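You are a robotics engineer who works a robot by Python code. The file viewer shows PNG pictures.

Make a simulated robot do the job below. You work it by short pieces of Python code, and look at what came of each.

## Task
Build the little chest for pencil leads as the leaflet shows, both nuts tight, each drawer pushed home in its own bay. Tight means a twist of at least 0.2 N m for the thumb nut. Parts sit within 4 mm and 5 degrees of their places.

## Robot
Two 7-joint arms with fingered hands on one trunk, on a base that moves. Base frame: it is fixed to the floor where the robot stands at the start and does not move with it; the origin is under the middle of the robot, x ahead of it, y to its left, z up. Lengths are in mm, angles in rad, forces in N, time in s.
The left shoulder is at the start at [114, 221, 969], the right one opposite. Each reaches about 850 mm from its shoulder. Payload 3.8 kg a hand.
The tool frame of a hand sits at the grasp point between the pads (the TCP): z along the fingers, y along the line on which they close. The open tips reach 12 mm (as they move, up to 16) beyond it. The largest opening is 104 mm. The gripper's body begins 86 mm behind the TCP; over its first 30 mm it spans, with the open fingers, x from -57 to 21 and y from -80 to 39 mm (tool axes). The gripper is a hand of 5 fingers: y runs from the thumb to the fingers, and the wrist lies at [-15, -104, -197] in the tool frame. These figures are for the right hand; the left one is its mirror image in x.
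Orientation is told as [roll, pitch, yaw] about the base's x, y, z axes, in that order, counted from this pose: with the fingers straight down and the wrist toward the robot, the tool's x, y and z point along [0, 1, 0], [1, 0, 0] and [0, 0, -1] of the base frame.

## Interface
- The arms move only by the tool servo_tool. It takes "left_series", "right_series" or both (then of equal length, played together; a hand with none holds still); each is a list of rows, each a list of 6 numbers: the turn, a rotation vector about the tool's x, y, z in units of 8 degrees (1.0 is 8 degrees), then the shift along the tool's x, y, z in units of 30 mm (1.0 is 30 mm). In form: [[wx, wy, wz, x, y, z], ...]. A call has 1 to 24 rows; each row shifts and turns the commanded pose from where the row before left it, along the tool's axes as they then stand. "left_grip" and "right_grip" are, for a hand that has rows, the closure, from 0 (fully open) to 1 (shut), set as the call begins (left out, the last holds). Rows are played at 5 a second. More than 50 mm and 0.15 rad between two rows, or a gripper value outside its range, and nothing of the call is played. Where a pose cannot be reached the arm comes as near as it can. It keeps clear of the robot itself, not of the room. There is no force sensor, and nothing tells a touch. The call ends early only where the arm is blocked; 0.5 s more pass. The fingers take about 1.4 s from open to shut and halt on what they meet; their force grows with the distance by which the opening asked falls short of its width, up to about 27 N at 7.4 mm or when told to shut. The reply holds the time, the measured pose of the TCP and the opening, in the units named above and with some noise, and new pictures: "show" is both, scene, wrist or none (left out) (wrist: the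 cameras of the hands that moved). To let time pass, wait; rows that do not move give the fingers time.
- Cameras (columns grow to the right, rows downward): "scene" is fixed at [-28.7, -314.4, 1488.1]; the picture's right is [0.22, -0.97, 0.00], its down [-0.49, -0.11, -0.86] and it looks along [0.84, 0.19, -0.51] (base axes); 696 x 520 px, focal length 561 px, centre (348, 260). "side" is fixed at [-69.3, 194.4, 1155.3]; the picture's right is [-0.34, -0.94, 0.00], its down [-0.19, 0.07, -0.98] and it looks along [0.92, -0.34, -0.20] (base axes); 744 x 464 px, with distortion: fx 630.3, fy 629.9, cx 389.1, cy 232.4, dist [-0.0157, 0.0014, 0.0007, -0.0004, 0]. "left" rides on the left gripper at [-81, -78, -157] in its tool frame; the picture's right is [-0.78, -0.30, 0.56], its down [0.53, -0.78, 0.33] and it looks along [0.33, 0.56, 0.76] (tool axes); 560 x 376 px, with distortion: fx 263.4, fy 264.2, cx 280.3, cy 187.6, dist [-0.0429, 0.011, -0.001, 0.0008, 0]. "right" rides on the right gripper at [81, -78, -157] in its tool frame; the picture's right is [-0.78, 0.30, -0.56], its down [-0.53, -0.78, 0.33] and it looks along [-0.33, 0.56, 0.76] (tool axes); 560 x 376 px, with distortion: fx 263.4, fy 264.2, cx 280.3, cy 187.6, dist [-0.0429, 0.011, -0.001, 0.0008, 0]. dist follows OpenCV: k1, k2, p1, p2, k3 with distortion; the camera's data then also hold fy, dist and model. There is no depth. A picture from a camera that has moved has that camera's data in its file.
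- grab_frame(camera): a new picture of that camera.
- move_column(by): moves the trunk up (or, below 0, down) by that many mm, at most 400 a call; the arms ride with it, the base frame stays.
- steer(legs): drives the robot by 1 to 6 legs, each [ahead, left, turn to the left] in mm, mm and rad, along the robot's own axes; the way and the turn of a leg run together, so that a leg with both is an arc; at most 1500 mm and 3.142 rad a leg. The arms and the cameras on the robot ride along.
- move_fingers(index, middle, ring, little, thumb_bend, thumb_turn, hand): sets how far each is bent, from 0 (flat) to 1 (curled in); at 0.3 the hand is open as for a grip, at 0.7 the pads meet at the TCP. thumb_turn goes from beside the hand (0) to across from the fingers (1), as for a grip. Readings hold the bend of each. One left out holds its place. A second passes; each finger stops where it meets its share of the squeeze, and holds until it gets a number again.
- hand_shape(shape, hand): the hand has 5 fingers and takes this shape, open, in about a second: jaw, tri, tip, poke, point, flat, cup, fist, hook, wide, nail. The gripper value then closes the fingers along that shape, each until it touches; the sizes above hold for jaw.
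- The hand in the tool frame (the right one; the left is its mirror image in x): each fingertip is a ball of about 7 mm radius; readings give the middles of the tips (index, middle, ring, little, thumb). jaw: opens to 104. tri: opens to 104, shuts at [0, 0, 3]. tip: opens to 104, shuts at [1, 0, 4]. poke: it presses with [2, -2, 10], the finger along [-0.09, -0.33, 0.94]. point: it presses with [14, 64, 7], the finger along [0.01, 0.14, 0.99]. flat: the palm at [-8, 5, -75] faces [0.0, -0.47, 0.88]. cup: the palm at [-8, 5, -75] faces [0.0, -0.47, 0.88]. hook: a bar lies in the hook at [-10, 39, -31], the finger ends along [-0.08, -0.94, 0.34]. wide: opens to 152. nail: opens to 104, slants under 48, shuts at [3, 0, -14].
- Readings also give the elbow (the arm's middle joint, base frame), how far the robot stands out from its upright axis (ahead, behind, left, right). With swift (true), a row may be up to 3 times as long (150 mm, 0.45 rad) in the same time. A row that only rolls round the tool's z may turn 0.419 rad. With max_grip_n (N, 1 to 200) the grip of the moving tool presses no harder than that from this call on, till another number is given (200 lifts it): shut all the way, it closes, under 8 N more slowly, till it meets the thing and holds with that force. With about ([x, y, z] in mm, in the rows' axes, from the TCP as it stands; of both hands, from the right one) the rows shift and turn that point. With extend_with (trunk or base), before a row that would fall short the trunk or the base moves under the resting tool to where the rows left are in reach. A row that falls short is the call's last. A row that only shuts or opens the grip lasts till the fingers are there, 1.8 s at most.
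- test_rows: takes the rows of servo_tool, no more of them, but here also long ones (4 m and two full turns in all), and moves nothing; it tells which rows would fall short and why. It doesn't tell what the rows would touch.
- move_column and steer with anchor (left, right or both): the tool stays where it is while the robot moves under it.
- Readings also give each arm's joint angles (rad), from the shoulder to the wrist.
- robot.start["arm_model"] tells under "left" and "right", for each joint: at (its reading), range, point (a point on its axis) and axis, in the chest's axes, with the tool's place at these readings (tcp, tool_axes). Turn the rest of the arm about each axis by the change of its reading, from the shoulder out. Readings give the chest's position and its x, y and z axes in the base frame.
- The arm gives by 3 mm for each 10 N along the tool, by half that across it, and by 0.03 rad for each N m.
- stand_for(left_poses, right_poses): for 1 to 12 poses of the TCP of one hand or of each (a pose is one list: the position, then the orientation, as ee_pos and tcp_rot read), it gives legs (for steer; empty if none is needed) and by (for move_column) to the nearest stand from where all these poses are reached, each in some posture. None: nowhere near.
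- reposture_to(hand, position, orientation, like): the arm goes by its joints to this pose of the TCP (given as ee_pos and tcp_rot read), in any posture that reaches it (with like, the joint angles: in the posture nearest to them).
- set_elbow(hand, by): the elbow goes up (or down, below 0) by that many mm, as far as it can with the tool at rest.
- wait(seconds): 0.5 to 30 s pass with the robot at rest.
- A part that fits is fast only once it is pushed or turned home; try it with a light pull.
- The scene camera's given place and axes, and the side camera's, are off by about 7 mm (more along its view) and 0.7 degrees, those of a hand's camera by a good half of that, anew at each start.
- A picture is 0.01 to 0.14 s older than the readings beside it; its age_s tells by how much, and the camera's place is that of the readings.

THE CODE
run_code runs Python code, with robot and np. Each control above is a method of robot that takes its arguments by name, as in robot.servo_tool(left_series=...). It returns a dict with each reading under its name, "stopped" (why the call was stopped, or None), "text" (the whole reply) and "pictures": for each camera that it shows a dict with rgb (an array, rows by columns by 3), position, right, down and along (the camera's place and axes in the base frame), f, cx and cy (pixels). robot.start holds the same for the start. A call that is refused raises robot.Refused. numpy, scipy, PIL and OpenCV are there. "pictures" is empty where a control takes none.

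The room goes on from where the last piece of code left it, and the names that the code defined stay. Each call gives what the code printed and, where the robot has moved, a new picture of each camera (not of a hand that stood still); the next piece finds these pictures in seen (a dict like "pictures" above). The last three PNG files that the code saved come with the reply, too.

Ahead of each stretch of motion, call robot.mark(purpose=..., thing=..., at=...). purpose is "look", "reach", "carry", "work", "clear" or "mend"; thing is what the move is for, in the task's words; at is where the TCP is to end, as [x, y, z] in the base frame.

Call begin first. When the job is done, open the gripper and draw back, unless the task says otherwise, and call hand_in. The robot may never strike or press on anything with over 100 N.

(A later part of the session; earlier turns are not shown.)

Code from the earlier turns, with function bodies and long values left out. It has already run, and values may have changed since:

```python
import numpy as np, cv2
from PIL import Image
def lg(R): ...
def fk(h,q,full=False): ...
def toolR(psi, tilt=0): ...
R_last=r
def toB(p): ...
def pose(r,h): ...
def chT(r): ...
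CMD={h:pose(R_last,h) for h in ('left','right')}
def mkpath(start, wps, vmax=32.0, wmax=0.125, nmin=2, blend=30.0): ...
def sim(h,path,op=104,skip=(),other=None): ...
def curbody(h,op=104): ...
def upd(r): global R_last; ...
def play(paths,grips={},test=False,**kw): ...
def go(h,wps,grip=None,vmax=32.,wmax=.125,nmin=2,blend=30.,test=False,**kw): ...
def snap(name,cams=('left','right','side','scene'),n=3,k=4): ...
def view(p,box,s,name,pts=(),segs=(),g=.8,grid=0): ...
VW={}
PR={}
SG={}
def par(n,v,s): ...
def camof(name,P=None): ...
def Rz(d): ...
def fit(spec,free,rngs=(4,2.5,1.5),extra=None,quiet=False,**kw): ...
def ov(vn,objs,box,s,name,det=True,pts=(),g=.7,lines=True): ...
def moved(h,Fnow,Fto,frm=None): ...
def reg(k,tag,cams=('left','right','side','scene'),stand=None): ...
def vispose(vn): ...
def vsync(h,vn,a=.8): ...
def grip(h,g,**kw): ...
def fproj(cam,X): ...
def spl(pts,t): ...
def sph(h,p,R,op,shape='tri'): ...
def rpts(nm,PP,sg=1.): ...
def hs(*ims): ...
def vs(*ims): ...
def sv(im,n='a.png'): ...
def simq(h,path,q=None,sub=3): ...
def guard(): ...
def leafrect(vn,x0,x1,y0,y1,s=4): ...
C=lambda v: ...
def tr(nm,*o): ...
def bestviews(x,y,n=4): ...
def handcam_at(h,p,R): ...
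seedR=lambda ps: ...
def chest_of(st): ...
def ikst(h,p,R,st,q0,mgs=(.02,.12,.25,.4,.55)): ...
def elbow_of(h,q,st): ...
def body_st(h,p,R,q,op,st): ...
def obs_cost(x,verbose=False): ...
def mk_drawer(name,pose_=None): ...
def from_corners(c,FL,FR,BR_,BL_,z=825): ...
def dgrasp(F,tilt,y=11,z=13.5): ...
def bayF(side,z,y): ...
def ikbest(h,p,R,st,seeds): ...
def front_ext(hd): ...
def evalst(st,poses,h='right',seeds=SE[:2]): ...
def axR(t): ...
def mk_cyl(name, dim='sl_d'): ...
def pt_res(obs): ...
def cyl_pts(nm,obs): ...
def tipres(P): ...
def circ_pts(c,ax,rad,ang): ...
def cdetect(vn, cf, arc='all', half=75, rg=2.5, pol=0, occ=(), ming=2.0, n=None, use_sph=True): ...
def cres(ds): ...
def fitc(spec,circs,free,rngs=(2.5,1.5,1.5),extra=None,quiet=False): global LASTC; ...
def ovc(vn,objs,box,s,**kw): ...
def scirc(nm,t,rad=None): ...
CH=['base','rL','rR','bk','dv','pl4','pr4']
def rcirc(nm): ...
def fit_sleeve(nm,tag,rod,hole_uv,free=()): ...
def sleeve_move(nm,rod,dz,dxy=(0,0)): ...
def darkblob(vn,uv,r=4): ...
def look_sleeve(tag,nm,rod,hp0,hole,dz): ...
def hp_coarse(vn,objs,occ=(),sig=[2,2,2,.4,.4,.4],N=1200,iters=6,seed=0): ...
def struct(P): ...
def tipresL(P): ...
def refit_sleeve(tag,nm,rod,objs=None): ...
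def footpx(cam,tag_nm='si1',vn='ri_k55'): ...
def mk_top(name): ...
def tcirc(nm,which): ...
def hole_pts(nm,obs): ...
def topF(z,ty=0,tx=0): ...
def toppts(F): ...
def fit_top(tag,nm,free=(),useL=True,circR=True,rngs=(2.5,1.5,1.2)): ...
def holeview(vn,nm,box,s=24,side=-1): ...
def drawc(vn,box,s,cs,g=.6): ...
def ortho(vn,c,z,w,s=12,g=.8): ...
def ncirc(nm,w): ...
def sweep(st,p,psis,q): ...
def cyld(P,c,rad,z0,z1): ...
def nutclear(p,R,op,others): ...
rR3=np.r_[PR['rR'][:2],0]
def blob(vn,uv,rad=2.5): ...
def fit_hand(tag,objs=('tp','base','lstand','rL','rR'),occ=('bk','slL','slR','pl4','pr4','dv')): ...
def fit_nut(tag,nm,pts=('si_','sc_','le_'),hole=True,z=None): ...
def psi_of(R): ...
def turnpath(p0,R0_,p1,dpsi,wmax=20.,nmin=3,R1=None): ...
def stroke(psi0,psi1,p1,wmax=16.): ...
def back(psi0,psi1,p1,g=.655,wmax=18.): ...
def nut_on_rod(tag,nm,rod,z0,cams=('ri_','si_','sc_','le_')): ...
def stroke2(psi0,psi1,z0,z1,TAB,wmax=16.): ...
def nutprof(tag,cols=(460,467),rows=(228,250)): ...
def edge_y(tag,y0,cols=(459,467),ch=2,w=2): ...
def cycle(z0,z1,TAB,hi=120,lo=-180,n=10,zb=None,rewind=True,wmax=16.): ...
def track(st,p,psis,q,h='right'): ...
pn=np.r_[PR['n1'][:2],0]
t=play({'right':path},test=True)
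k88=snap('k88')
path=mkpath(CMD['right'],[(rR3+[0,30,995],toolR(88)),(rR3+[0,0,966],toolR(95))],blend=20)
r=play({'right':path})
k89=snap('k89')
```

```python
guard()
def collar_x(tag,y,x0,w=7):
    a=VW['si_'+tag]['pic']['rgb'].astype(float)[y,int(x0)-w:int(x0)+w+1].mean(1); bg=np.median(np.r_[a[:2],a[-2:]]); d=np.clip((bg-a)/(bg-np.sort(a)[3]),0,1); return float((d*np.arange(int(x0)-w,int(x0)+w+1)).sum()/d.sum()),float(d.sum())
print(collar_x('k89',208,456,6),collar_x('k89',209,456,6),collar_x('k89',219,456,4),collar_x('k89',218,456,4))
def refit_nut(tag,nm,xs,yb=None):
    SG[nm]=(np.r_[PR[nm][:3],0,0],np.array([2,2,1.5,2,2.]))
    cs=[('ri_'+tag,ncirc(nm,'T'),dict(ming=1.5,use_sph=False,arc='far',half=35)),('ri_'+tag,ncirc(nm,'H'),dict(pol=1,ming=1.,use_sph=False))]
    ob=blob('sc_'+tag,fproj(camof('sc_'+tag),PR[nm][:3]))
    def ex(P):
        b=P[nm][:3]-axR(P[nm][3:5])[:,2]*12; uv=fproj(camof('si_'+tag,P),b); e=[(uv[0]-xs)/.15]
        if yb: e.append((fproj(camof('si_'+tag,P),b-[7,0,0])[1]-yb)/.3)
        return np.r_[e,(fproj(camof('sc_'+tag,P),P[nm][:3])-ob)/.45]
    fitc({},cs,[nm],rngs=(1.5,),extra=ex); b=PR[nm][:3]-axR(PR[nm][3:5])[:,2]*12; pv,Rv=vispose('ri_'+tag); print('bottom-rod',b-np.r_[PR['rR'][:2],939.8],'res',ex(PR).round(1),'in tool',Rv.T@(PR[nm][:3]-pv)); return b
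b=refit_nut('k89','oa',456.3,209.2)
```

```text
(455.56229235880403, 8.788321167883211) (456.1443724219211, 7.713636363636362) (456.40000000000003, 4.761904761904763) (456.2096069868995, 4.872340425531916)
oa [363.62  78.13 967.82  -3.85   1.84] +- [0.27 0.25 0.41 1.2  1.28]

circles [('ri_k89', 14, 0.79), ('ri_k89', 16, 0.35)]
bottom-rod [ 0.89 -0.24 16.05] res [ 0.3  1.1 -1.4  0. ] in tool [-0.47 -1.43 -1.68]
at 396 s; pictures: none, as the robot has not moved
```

```python
guard()
vsync('right','ri_k89',.9); pv,Rv=vispose('ri_k89')
tgt=moved('right',(b+[0,.3,0],axR([-1.8,.8])),(np.r_[PR['rR'][:2],943.],np.eye(3)),frm=(pv,Rv)); print(tgt[0]-CMD['right'][0],np.degrees(lg(tgt[1]@toolR(95).T)))
robot.mark(purpose='carry',thing='thumb nut',at=toB(tgt[0]))
r=go('right',[tgt],nmin=5)
k90=snap('k90'); reg(k90,'k90'); PR['hp_le_k90']=PR['hp_le_k88'].copy(); PR['hp_ri_k90']=PR['hp_ri_k89'].copy()
fit_hand('k90'); nut_tool=np.array([-.5,-1.2,-1.5]); fit_nut('k90','ob',pts=('sc_',))
print(collar_x('k90',215,456,6),collar_x('k90',216,456,6),collar_x('k90',219,456,4))
```

```text
[ -0.96  -0.19 -12.79] [ 1.3  -0.91  0.17]
right t 397.3 pos [362.58  80.47 952.6 ] err [ 0.58  1.36 -0.72] rot err deg [ 0.54 -0.36  0.42] w 17.9 q [1.471, 1.293, -2.025, 2.035, -2.587, 0.679, -1.991] elbow [ 565.81 -251.79 1307.3 ] chest [  64.74 -375.61 1331.1 ]  
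hp_ri_k90 [-0.84  0.18 -0.28 -0.8   0.03 -0.16] +- [0.12 0.15 0.16 0.04 0.08 0.08]
   ri_k90 352 0.3
ob [362.67  79.61 953.85  -4.43   0.8 ] +- [0.35 0.37 0.64 1.53 1.47]

circles [('ri_k90', 14, 0.65), ('ri_k90', 15, 0.63), ('ri_k90', 16, 0.32)]
blob res {'sc_k90': array([ 0.26, -0.15])}
in tool [-0.77 -1.13 -1.37] hand [361.83  80.69 952.49] nut-rod [0.32 2.04]
(454.9528130671507, 9.0327868852459) (454.8981106612686, 8.142857142857142) (457.29545454545456, 5.2799999999999985)
at 399 s; pictures: scene, right, side, a.png
```

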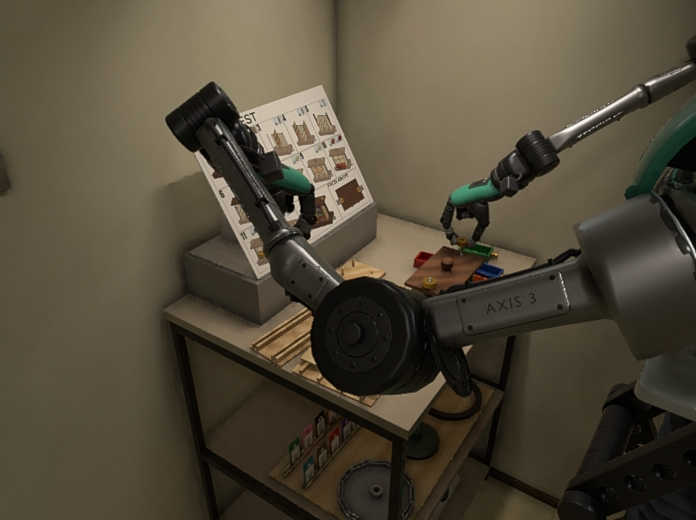

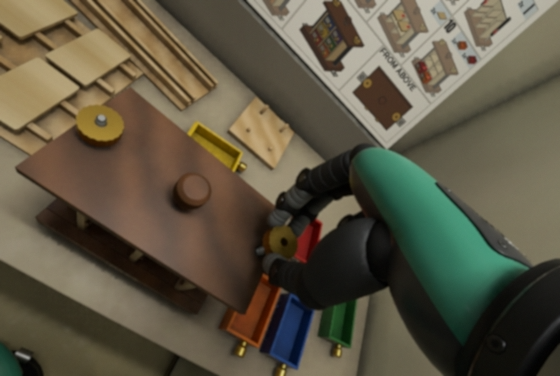

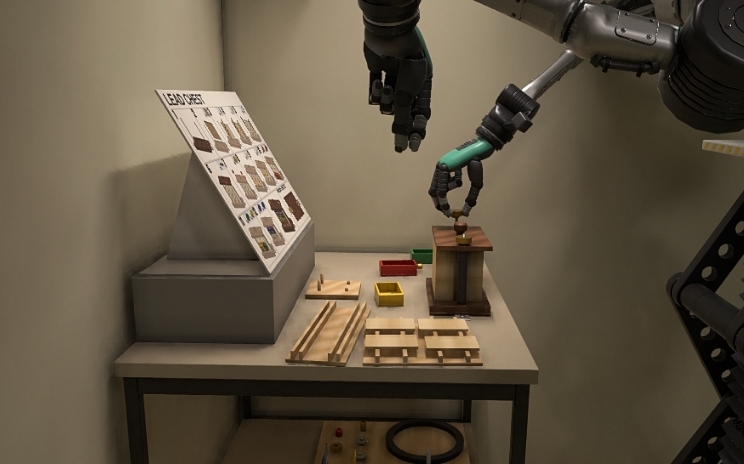

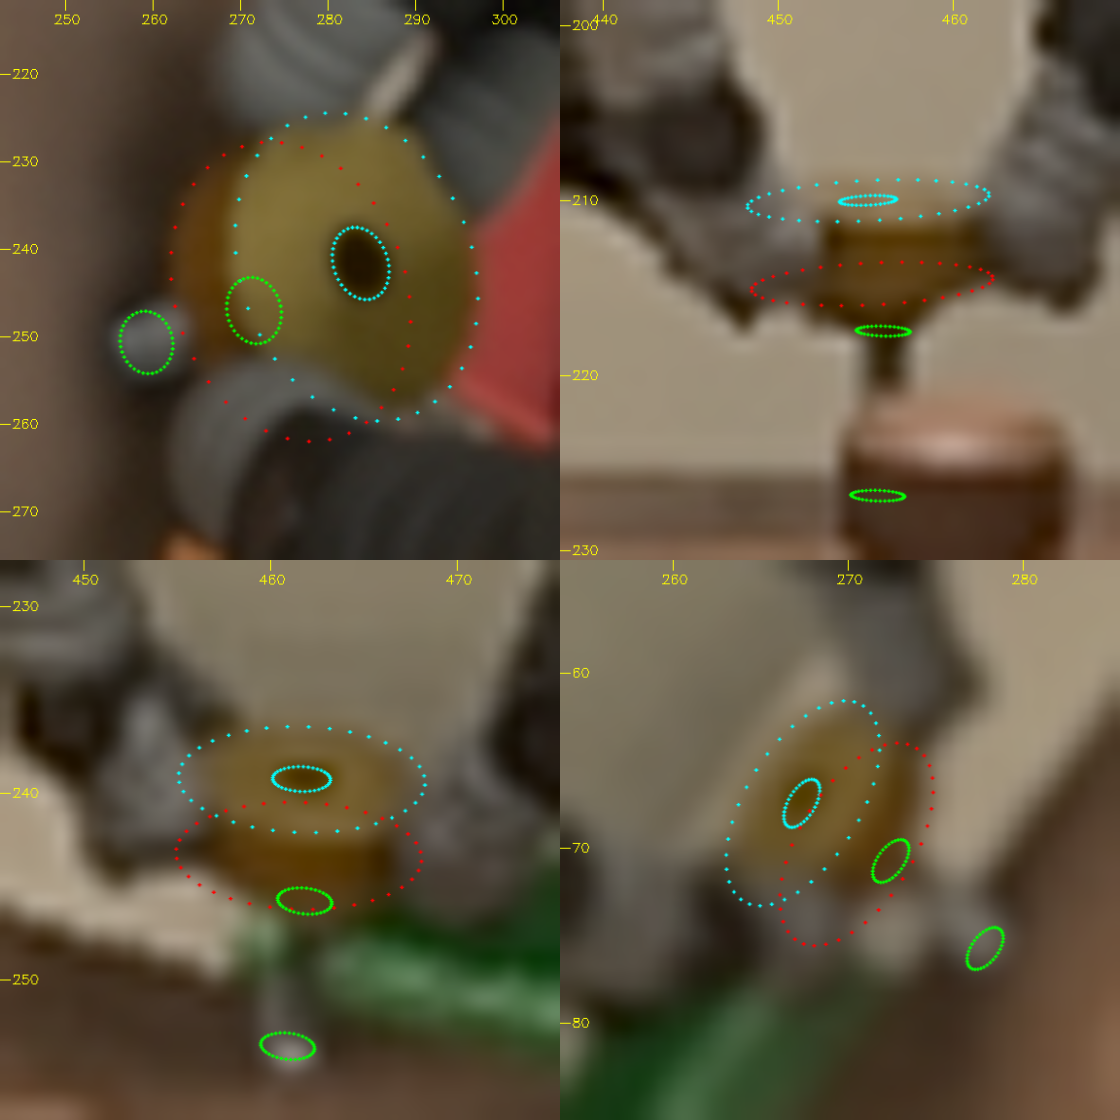

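```python
guard()
p,R=CMD['right']; p1=p+[-.2,-2.4,0]
robot.mark(purpose='carry',thing='thumb nut',at=toB(p1+[0,0,-5]))
r=play({'right':[(p+[-.1,-1.6,.2],R),(p1+[0,0,.2],R)]+[(p1+[0,0,-z],R) for z in (.5,2,3.5,4.5)]})
k91=snap('k91'); reg(k91,'k91'); PR['hp_le_k91']=PR['hp_le_k88'].copy(); PR['hp_ri_k91']=PR['hp_ri_k90'].copy(); print(k91['tips']['right'][[0,1,4]])
fit_hand('k91'); fit_nut('k91','oc',pts=('sc_',))
```

```text
right t 400.4 pos [361.65  77.24 948.2 ] err [-0.15  0.53 -0.62] rot err deg [ 0.54 -0.36  0.37] w 18.0 q [1.459, 1.292, -2.025, 2.035, -2.608, 0.675, -1.976] elbow [ 566.11 -251.15 1305.5 ] chest [  64.87 -375.67 1331.1 ]  
[[  9.   14.    4.5]
 [-10.3  15.3   3.7]
 [  1.5 -18.    3.2]]
hp_ri_k91 [-0.1   1.61 -0.66 -1.47  0.06 -0.24] +- [0.12 0.15 0.17 0.04 0.07 0.08]
   ri_k91 371 0.64
oc [362.32  77.56 948.93  -3.5    0.06] +- [0.36 0.36 0.65 1.61 1.5 ]

circles [('ri_k91', 14, 0.87), ('ri_k91', 14, 0.9), ('ri_k91', 16, 0.35)]
blob res {'sc_k91': array([ 0.45, -0.16])}
in tool [-0.78 -1.33 -1.41] hand [361.45  78.82 947.51] nut-rod [-0.03 -0.01]
at 402 s; pictures: scene, right, side, a.png
```

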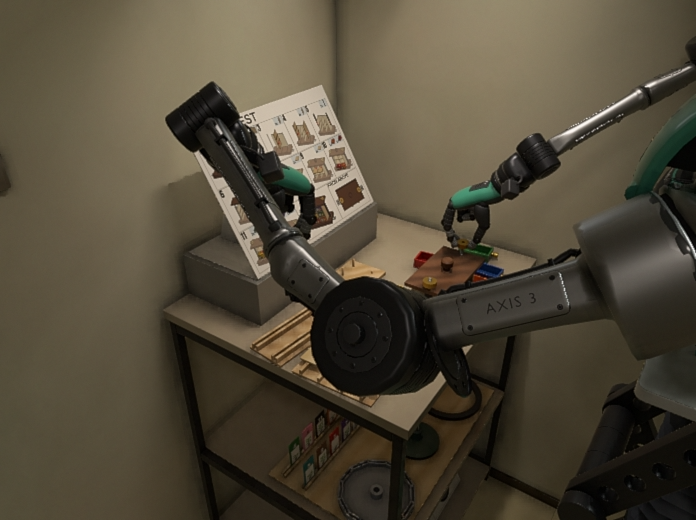

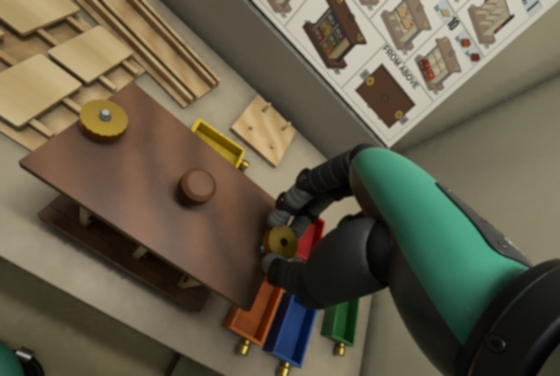

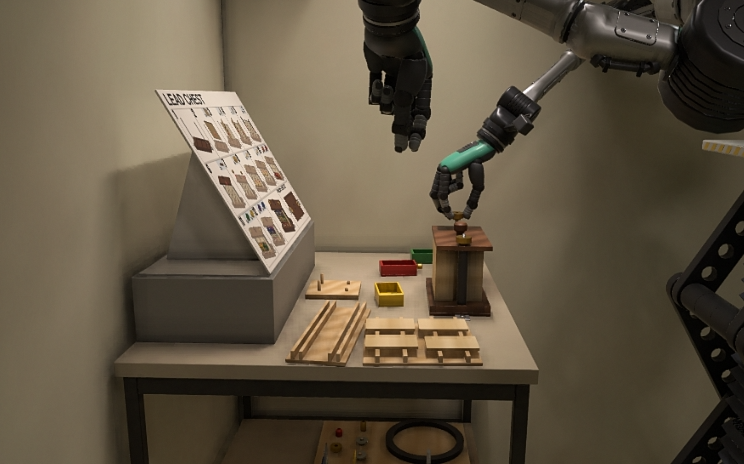

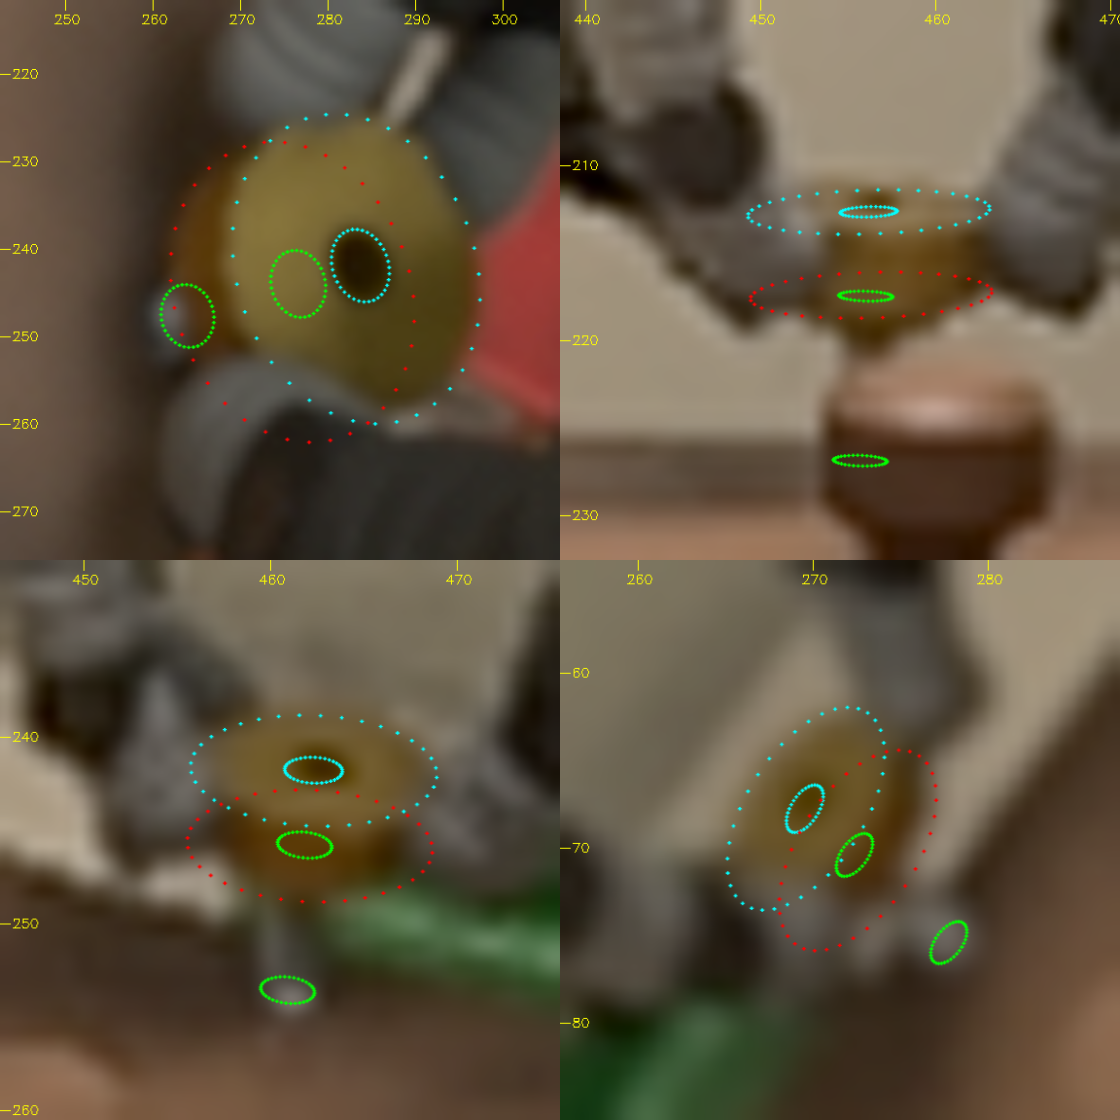

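```python
guard()
TABR=np.array([[-200,361.3,77.0,-.3],[-100,361.3,77.6,-.3],[-20,362.0,77.4,-.3],[60,361.8,76.9,-.3],[95,361.8,76.6,0]])
p,R=CMD['right']
pre=[(p+[0,-.15*k,-z],Rz(-a)@R) for k,(z,a) in enumerate([(1.5,0),(4.5,1),(7.5,3),(9.8,7),(10.8,14)])]
sv_=CMD['right']; CMD['right']=pre[-1]; path=pre+stroke2(81,-70,938.0,937.4,TABR,13)[1:]; CMD['right']=sv_
print(len(path),sim('right',path,20,other=curbody('left'))); t=play({'right':path},test=True)
if 'every row' in t['text']:
    robot.mark(purpose='work',thing='thumb nut',at=toB(path[-1][0]))
    r=play({'right':path})
    k92=snap('k92'); reg(k92,'k92'); PR['hp_le_k92']=PR['hp_le_k88'].copy(); print(k92['tips']['right'][[0,1,4]])
    hp_coarse('ri_k92',['tp','base'],['bk','slL','slR','pl4','pr4','dv']); fit_hand('k92'); print(vispose('ri_k92')[0]); nut_on_rod('k92','od','rR',938.3,cams=('ri_',))
```

```text
17 ({'rwall': 19, 'rodR': 1, 'chest': -18}, np.float64(0.0), array([ 1.12,  0.61, -1.4 ,  1.15, -1.77,  1.97,  0.17]))
every row is in reach
right fingertips at the last pose, as now bent (base frame): [[980.0, -337.0, 932.0], [961.0, -337.0, 932.0], [945.0, -318.0, 1001.0], [933.0, -317.0, 1007.0], [972.0, -305.0, 934.0]]
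right t 405.7 pos [364.37  76.55 937.4 ] err [ 2.8  -0.97  0.3 ] rot err deg [ 0.63 -0.38 -0.09] w 18.5 q [1.264, 0.627, -1.646, 1.175, -1.602, 1.862, 0.194] elbow [ 445.81 -112.71 1248.2 ] chest [  67.7  -375.25 1328.2 ]  
[[  9.   14.    4.5]
 [ -9.4  14.1   3. ]
 [  1.5 -18.    3.2]]
hp coarse [-2.62 -0.9  -1.34 -0.27  0.15 -0.28] 79.5 from 64.9
hp_ri_k92 [-2.28 -0.91 -1.9  -0.26  0.38 -0.25] +- [0.15 0.16 0.27 0.07 0.08 0.08]
   ri_k92 211 0.89
[362.09  75.64 935.4 ]
od [361.99  77.48 938.23   0.91  -0.19] +- [0.33 0.48 0.8  1.64 1.72]

circles [('ri_k92', 16, 0.48), ('ri_k92', 13, 0.42)]
at 407 s; pictures: scene, right, side, a.png
```

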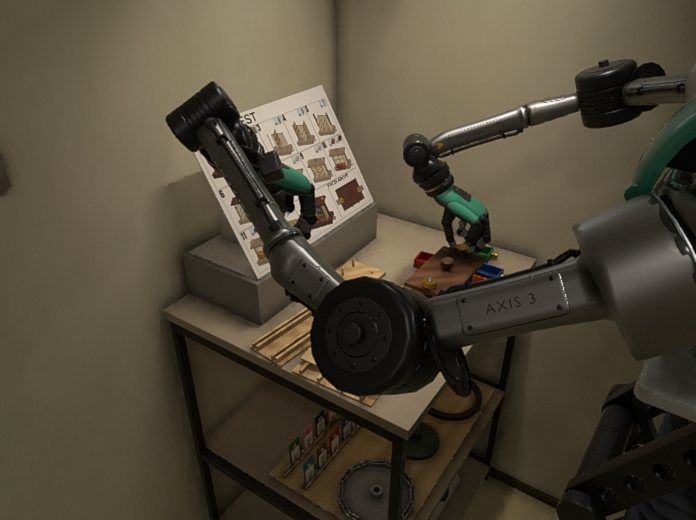

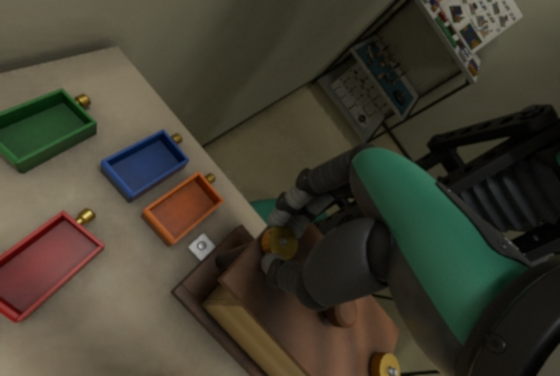

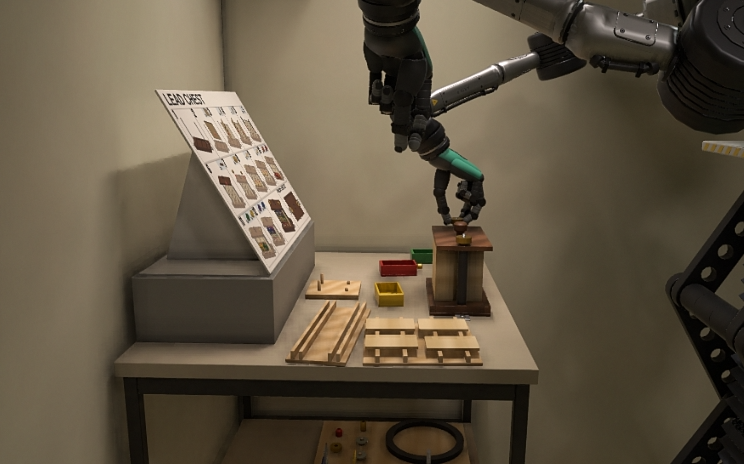

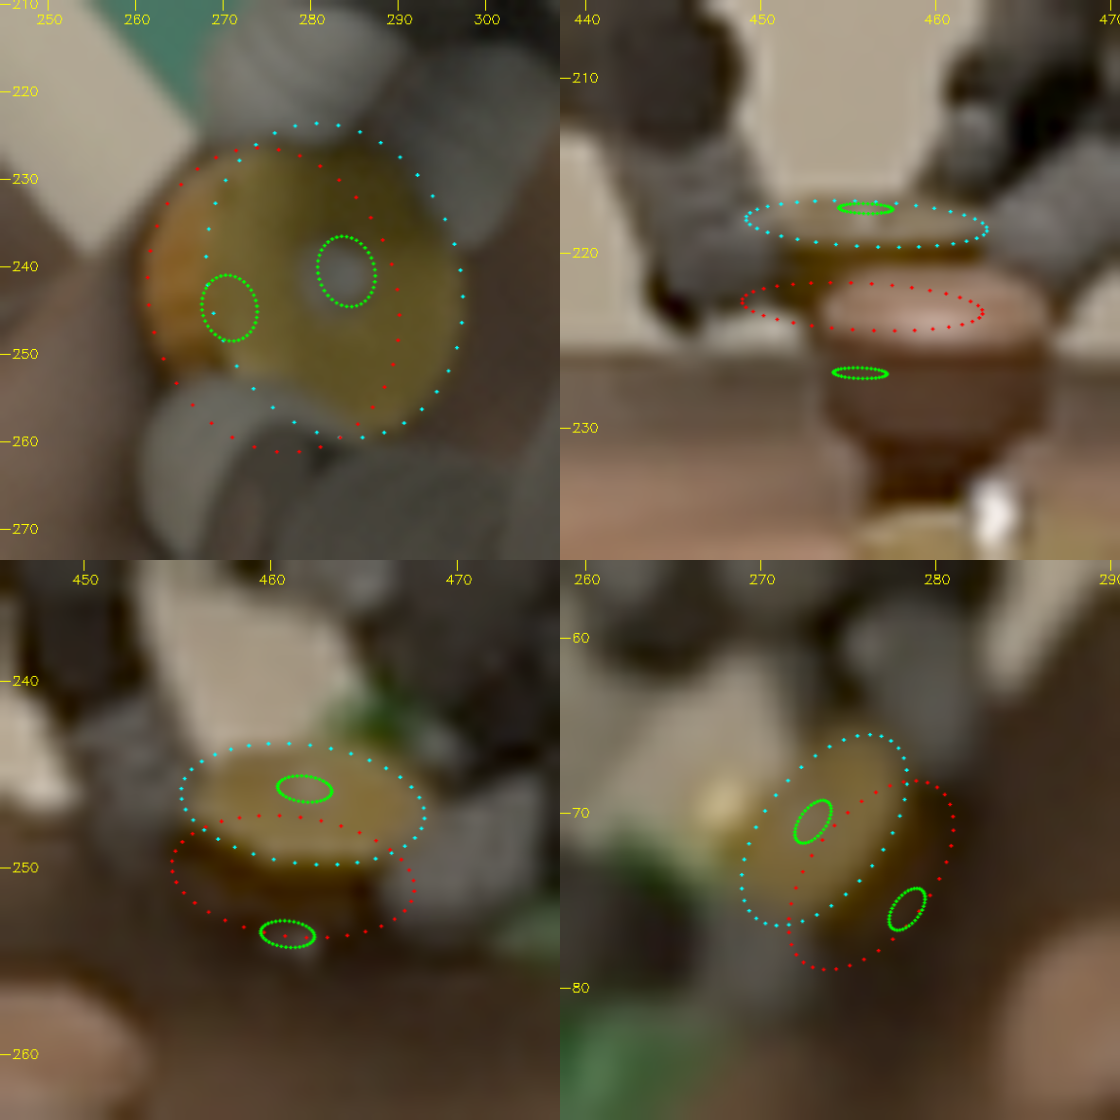

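```python
guard()
path=stroke2(-70,-195,937.4,937.0,TABR,14)
print(sim('right',path,20,other=curbody('left'))); t=play({'right':path},test=True)
if 'every row' in t['text']:
    robot.mark(purpose='work',thing='thumb nut',at=toB(path[-1][0]))
    r=play({'right':path}); print(np.array(r['right_fingertips'])[[0,1,4]].ravel())
    path=stroke2(-195,92,937,937.3,TABR,18); Q=simq('right',path,sub=4); c0,Rc=chT(R_last)
    print([round((c0+Rc@fk('right',q[:7],True)[2][3])[0]) for q in Q], Q[:,7].max()); play({'right':path},test=True)
```

```text
({'rwall': 33, 'rodR': 2, 'chest': -18}, np.float64(0.0), array([ 0.97,  1.15, -1.35,  1.54, -1.16,  0.93,  1.88]))
every row is in reach
right fingertips at the last pose, as now bent (base frame): [[954.0, -322.0, 932.0], [963.0, -307.0, 934.0], [988.0, -306.0, 1002.0], [996.0, -297.0, 1008.0], [984.0, -334.0, 933.0]]
right t 409.9 pos [361.55  76.67 936.5 ] err [ 0.25 -0.36 -0.2 ] rot err deg [ 0.32 -0.14  0.11] w 18.8 q [0.977, 1.154, -1.363, 1.543, -1.152, 0.916, 1.864] elbow [ 548.32 -231.86 1252.6 ] chest [  67.13 -375.15 1330.7 ]  
[  8.2  12.5   3.6  -9.4  14.1   3.   -1.3 -18.1   2.7]
[542, 525, 505, 484, 465, 451, 444, 444, 449, 457, 469, 483, 499, 516, 534, 548, 557, 560] 1.6044256136133954e-05
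every row is in reach
right fingertips at the last pose, as now bent (base frame): [[966.0, -308.0, 933.0], [984.0, -312.0, 934.0], [992.0, -337.0, 1002.0], [1003.0, -342.0, 1008.0], [966.0, -341.0, 935.0]]
at 410 s; pictures: scene, right, side
```

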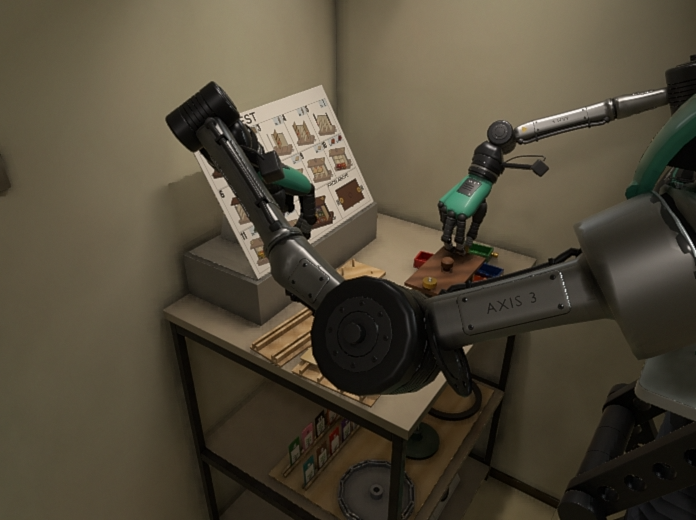

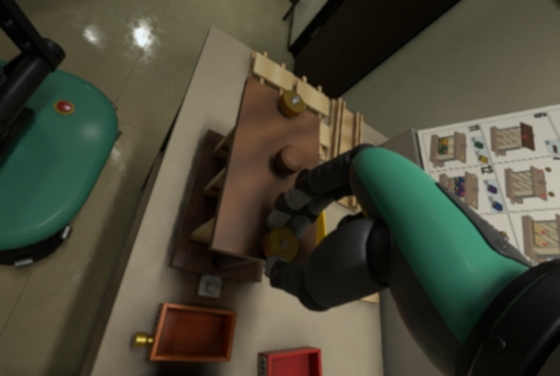

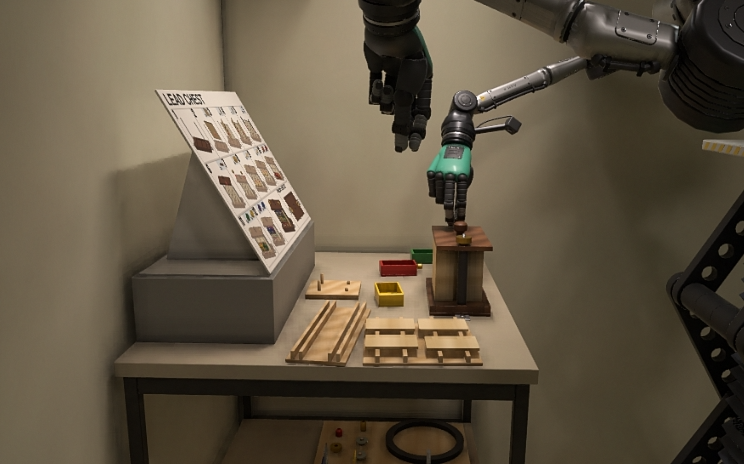

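```python
guard()
k93=snap('k93'); reg(k93,'k93')
robot.mark(purpose='work',thing='thumb nut',at=toB(rR3+[0,0,937]))
r=play({'right':[CMD['right']]*2+stroke2(-195,92,937,937.4,TABR,18)},{'right':.655})
k94=snap('k94'); reg(k94,'k94'); PR['hp_le_k94']=PR['hp_le_k88'].copy()
hp_coarse('ri_k94',['tp','base'],['bk','slL','slR','pl4','pr4','dv']); fit_hand('k94'); print(vispose('ri_k94')[0]); nut_on_rod('k94','oe','rR',937.9,cams=('ri_','si_'))
print(round(edge_y('k94',220,cols=(452,459)),2),round(edge_y('k92',220,cols=(452,459)),2))
```

```text
right t 416.9 pos [361.48  76.86 936.8 ] err [-0.32  0.23 -0.57] rot err deg [ 0.93 -0.25  0.52] w 36.2 q [1.522, 1.248, -2.129, 2.009, -2.642, 0.674, -1.852] elbow [ 560.77 -244.6  1307.3 ] chest [  65.05 -376.14 1332.  ]  
hp coarse [ 0.22  0.39  1.1  -0.34  0.12 -0.19] 142.7 from 123.5
hp_ri_k94 [-0.09  1.02  0.39 -0.8   0.07 -0.18] +- [0.11 0.15 0.16 0.04 0.07 0.07]
   ri_k94 359 0.4
[361.62  78.   937.26]
oe [362.49  77.66 938.18  -1.55   1.85] +- [0.38 0.29 0.4  1.51 1.33]

circles [('ri_k94', 12, 0.51), ('ri_k94', 15, 0.32), ('si_k94', 7, 0.64)]
219.11 219.24
at 418 s; pictures: scene, right, side, a.png
```

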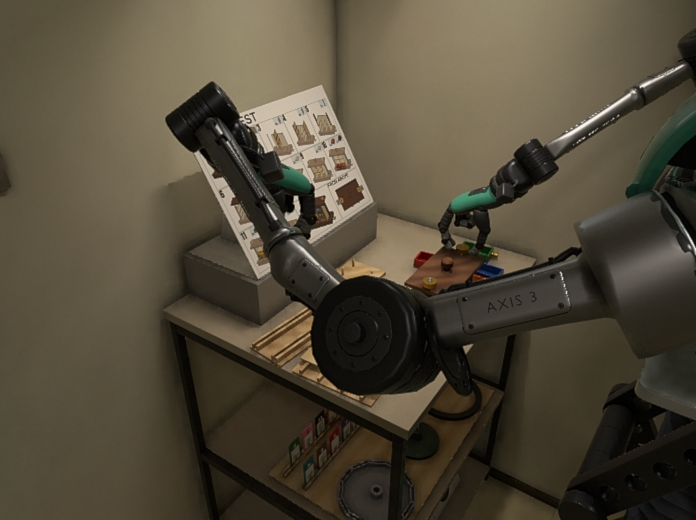

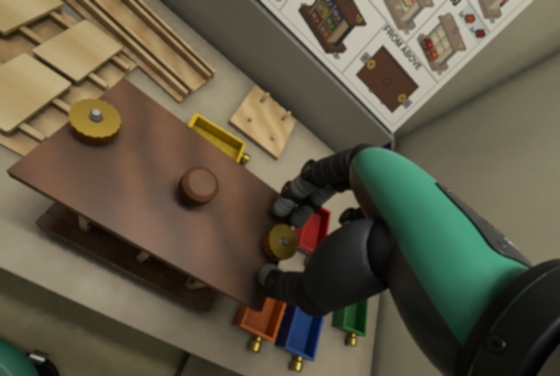

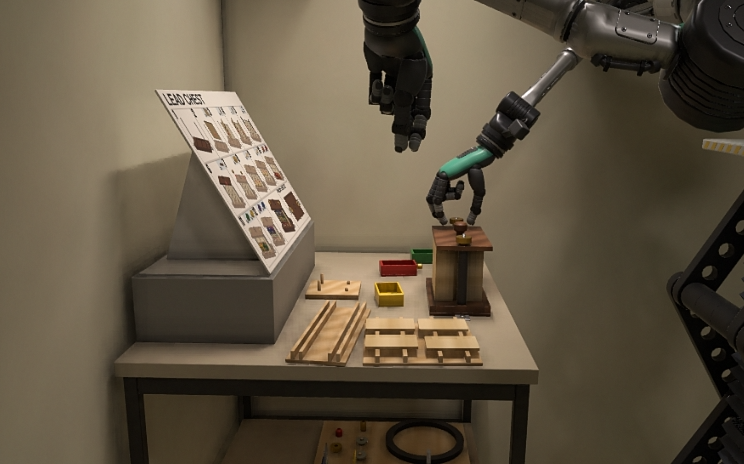

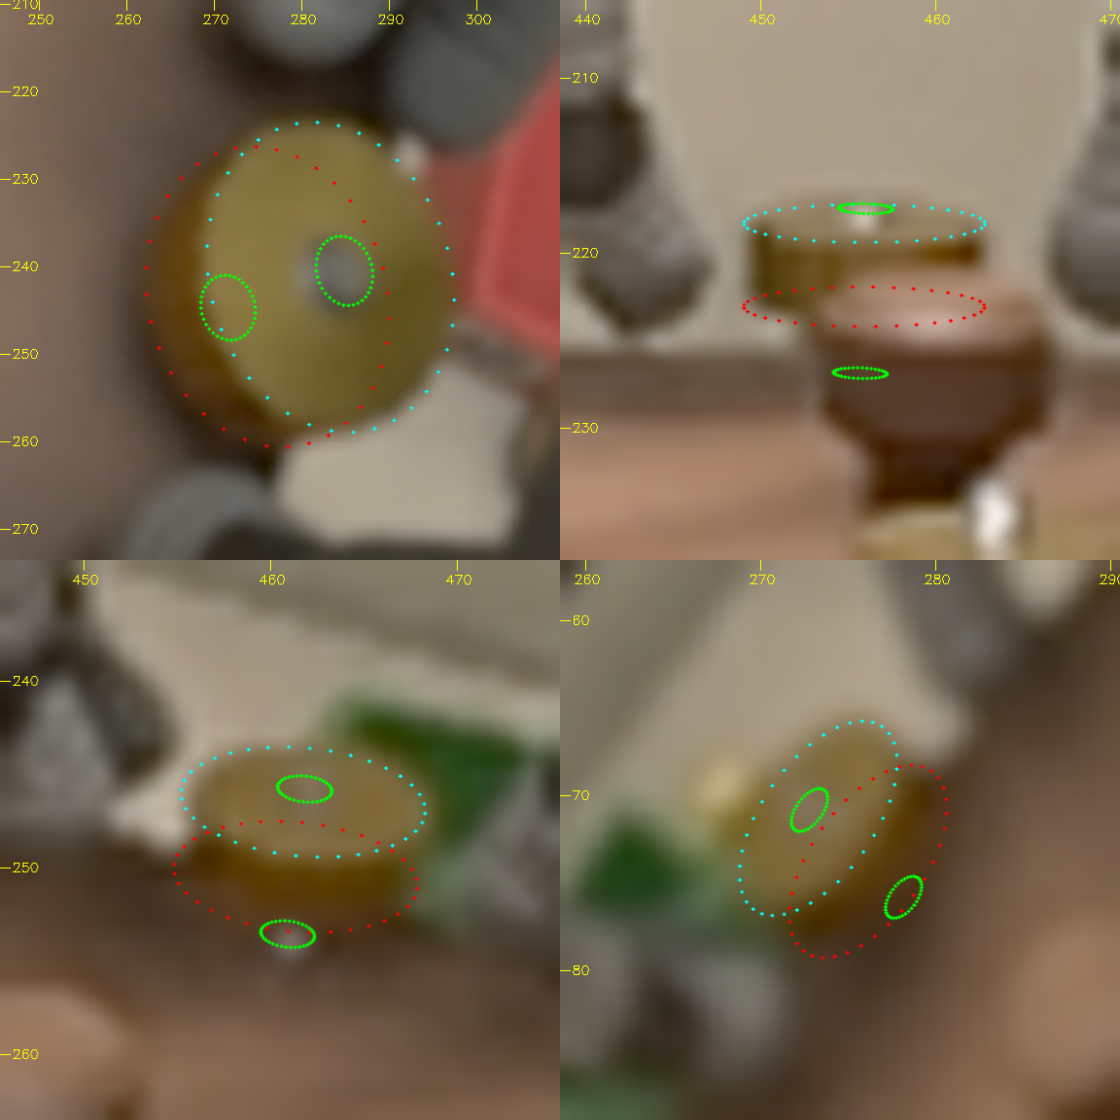

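```python
guard()
robot.mark(purpose='work',thing='thumb nut',at=toB(rR3+[0,0,936.5]))
TABR[:,1]+=.3
r=cycle(937.2,936.4,TABR,hi=92,lo=-195,zb=936.6)
k95=snap('k95'); reg(k95,'k95'); PR['hp_le_k95']=PR['hp_le_k88'].copy()
hp_coarse('ri_k95',['tp','base'],['bk','slL','slR','pl4','pr4','dv']); fit_hand('k95'); print(vispose('ri_k95')[0]); nut_on_rod('k95','of','rR',937.4,cams=('ri_','si_'))
print(round(edge_y('k95',219.6,cols=(452,459)),2))
```

```text
right t 423.8 pos [361.74  76.43 936.5 ] err [ 0.14 -0.6   0.4 ] rot err deg [0.43 0.06 0.17] w 17.4 q [0.941, 1.152, -1.316, 1.545, -1.164, 0.929, 1.866] elbow [ 545.99 -232.19 1246.7 ] chest [  65.74 -375.99 1329.7 ]  
   tips [  8.1  12.7   3.1  -8.5  14.3   3.4  -0.4 -18.5   2.7]
right t 429.2 pos [360.98  76.46 935.9 ] err [-1.12 -0.16 -0.67] rot err deg [ 0.92 -0.14  0.46] w 37.3 q [1.525, 1.258, -2.122, 2.019, -2.63, 0.677, -1.862] elbow [ 562.4  -242.39 1306.5 ] chest [  64.86 -375.36 1329.1 ]  
hp coarse [ 0.43  0.43  1.56 -0.3   0.06 -0.14] 142.5 from 120.4
hp_ri_k95 [ 0.08  1.    0.96 -0.68 -0.05 -0.14] +- [0.11 0.15 0.16 0.04 0.07 0.07]
   ri_k95 364 0.39
[361.12  77.59 936.63]
of [362.49  77.5  937.79  -2.42   1.94] +- [0.39 0.3  0.39 1.52 1.3 ]

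circles [('ri_k95', 13, 0.68), ('ri_k95', 15, 0.4), ('si_k95', 7, 0.1)]
219.59
at 431 s; pictures: scene, side, a.png
```

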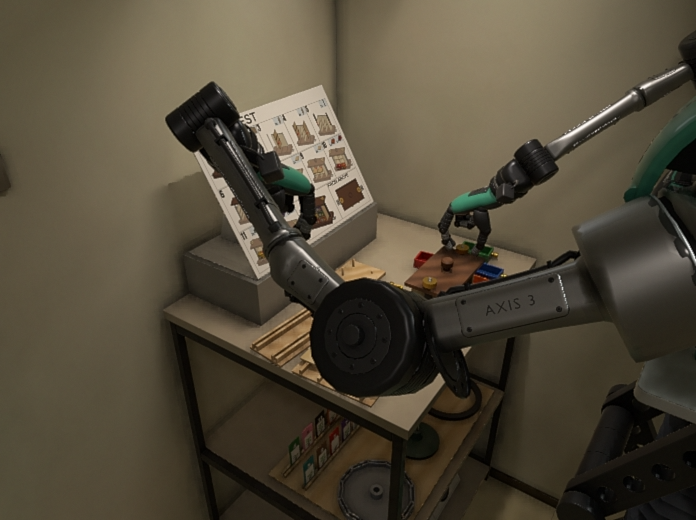

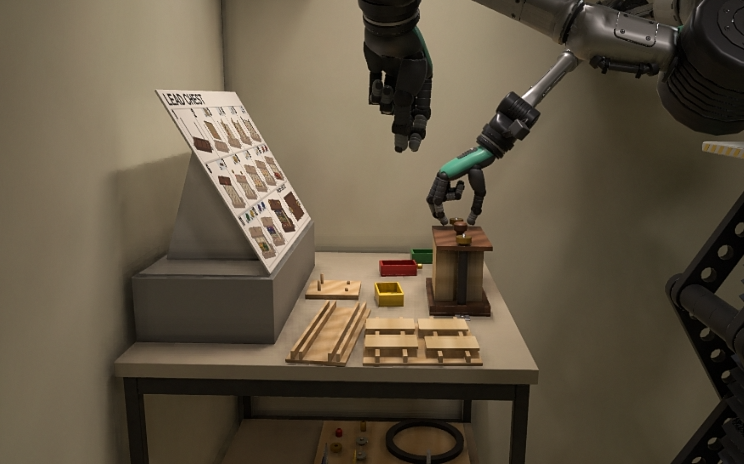

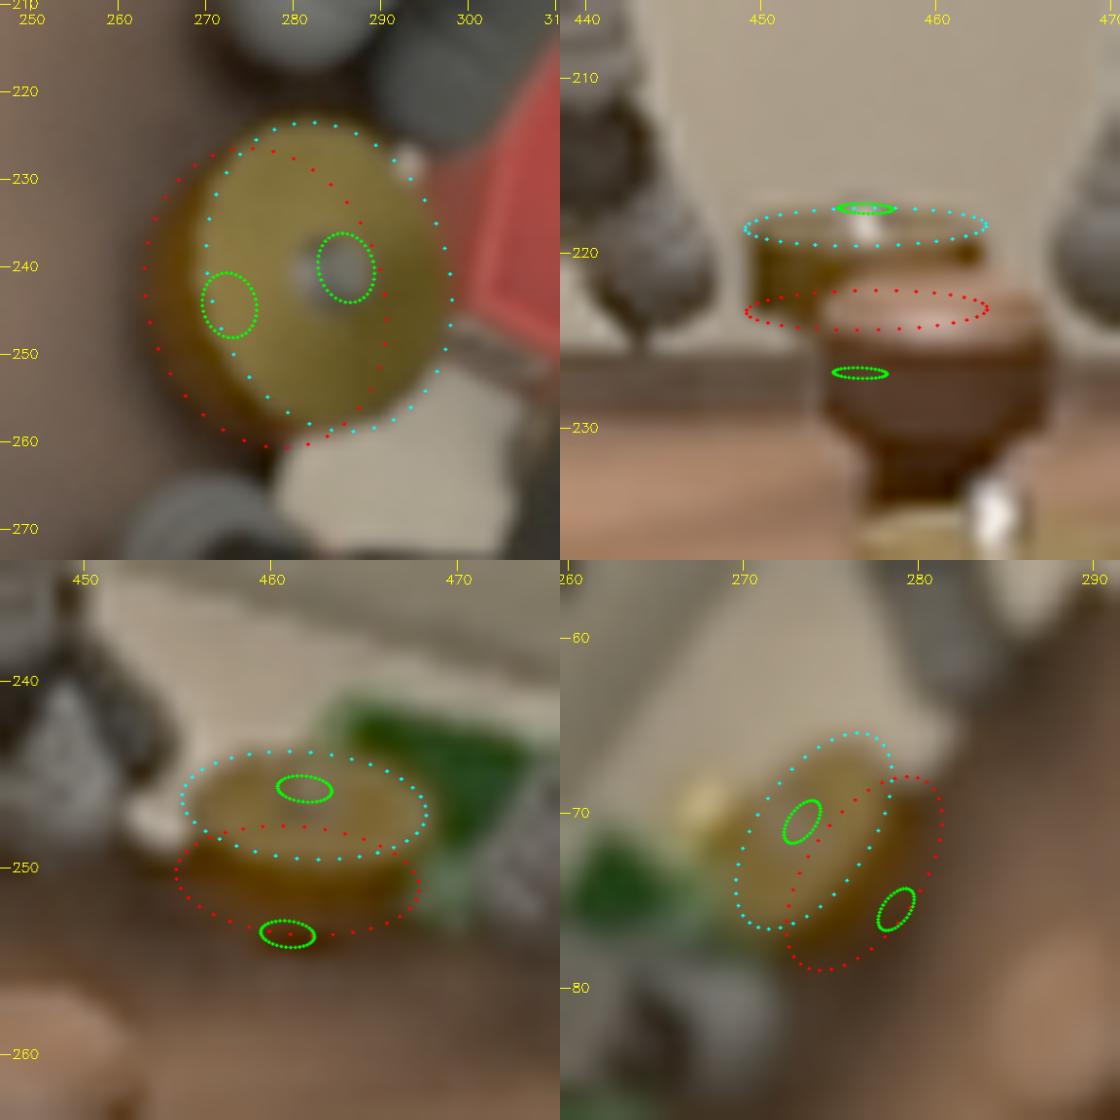

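```python
guard()
robot.mark(purpose='work',thing='thumb nut',at=toB(rR3+[0,0,935]))
def rprof(tag):
    a=VW['si_'+tag]['pic']['rgb'].astype(float)[216:228,450:452].mean(1)[:,2]; bg=a[0]; d=np.clip((bg-a)/(bg-a.min()),0,1); return round(edge_y(tag,220,cols=(450,453),w=2.5),2),round(-edge_neg(tag),2)
def edge_neg(tag):
    a=VW['si_'+tag]['pic']['rgb'].astype(float)[:,450:452,2].mean(1); g=a[1:]-a[:-1]; ys=np.arange(len(g))+.5; m=np.abs(ys-224)<=2; j=np.where(m)[0][g[m].argmax()]; gg=np.maximum(g[j-1:j+2],0); return -float((gg*ys[j-1:j+2]).sum()/gg.sum())
print(rprof('k94'),rprof('k95'))
for tag,(z0,z1) in (('k96',(936.6,935.8)),('k97',(936.,935.3)),('k98',(935.5,934.9))):
    r=cycle(z0,z1,TABR,hi=92,lo=-195,zb=z1+.2)
    globals()[tag]=snap(tag); reg(globals()[tag],tag); print(tag,rprof(tag))
    if r['stopped']: break
ims=[view(camof('si_'+t),(443,212,473,232),18,None,(),g=.6,grid=10) for t in('k95','k96','k97','k98')]
Image.fromarray(np.vstack([np.hstack(ims[:2]),np.hstack(ims[2:])])).save('b.png')
PR['hp_le_k98']=PR['hp_le_k88'].copy(); hp_coarse('ri_k98',['tp','base'],['bk','slL','slR','pl4','pr4','dv']); fit_hand('k98'); print(vispose('ri_k98')[0]); nut_on_rod('k98','og','rR',935.,cams=('ri_',))
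```

```text
(218.39, 223.32) (217.79, 223.69)
right t 436.1 pos [361.57  76.89 936.1 ] err [-0.03 -0.14  0.6 ] rot err deg [ 0.44 -0.12 -0.06] w 19.6 q [0.941, 1.155, -1.314, 1.548, -1.171, 0.929, 1.874] elbow [ 547.5  -233.66 1248.4 ] chest [  66.8 -375.7 1330.1]  
   tips [  7.9  13.8   3.1  -9.1  15.6   3.1  -1.3 -17.6   2.8]
right t 441.6 pos [363.32  75.63 936.5 ] err [ 1.22 -1.    0.53] rot err deg [ 0.64 -0.15  0.41] w 34.6 q [1.539, 1.255, -2.136, 2.016, -2.618, 0.674, -1.868] elbow [ 562.54 -241.91 1306.4 ] chest [  65.96 -375.16 1327.2 ]  
k96 (218.52, 224.15)
right t 448.8 pos [362.37  75.59 935.8 ] err [ 0.77 -1.44  0.8 ] rot err deg [0.32 0.09 0.17] w 18.5 q [0.932, 1.152, -1.306, 1.543, -1.168, 0.932, 1.866] elbow [ 547.97 -236.05 1249.2 ] chest [  66.59 -375.14 1328.7 ]  
   tips [  8.9  12.8   3.1  -9.1  16.5   3.2  -2.9 -17.    3. ]
right t 454.1 pos [363.32  77.34 935.9 ] err [1.22 0.71 0.43] rot err deg [ 0.75 -0.08  0.75] w 37.2 q [1.524, 1.25, -2.131, 2.007, -2.63, 0.665, -1.864] elbow [ 563.63 -241.4  1309.8 ] chest [  66.93 -374.9  1329.9 ]  
k97 (218.81, 224.31)
right t 461.2 pos [363.29  78.28 935.6 ] err [1.69 1.25 1.  ] rot err deg [ 0.35 -0.03 -0.  ] w 18.3 q [0.958, 1.154, -1.332, 1.539, -1.157, 0.932, 1.864] elbow [ 550.92 -232.81 1249.9 ] chest [  65.98 -375.79 1328.2 ]  
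   tips [  9.2  16.4   3.1  -8.6  14.5   4.3  -0.2 -16.4   3. ]
right t 466.5 pos [362.73  77.22 936.8 ] err [0.63 0.59 1.73] rot err deg [ 0.63 -0.09  0.69] w 37.8 q [1.56, 1.248, -2.164, 2.012, -2.62, 0.667, -1.861] elbow [ 562.8  -241.18 1310.9 ] chest [  66.99 -373.92 1329.1 ]  
k98 (220.25, 224.23)
hp coarse [-0.89 -0.06  0.15 -0.36  0.11 -0.12] 144.6 from 130.5
hp_ri_k98 [-1.12  0.47 -0.45 -0.83  0.03 -0.12] +- [0.1  0.14 0.16 0.04 0.07 0.07]
   ri_k98 361 0.33
[361.75  77.67 936.15]
og [362.62  77.58 934.49  -0.17   1.11] +- [0.4  0.44 0.8  1.76 1.7 ]

circles [('ri_k98', 15, 0.53), ('ri_k98', 13, 0.52)]
at 468 s; pictures: scene, side, b.png, a.png
```

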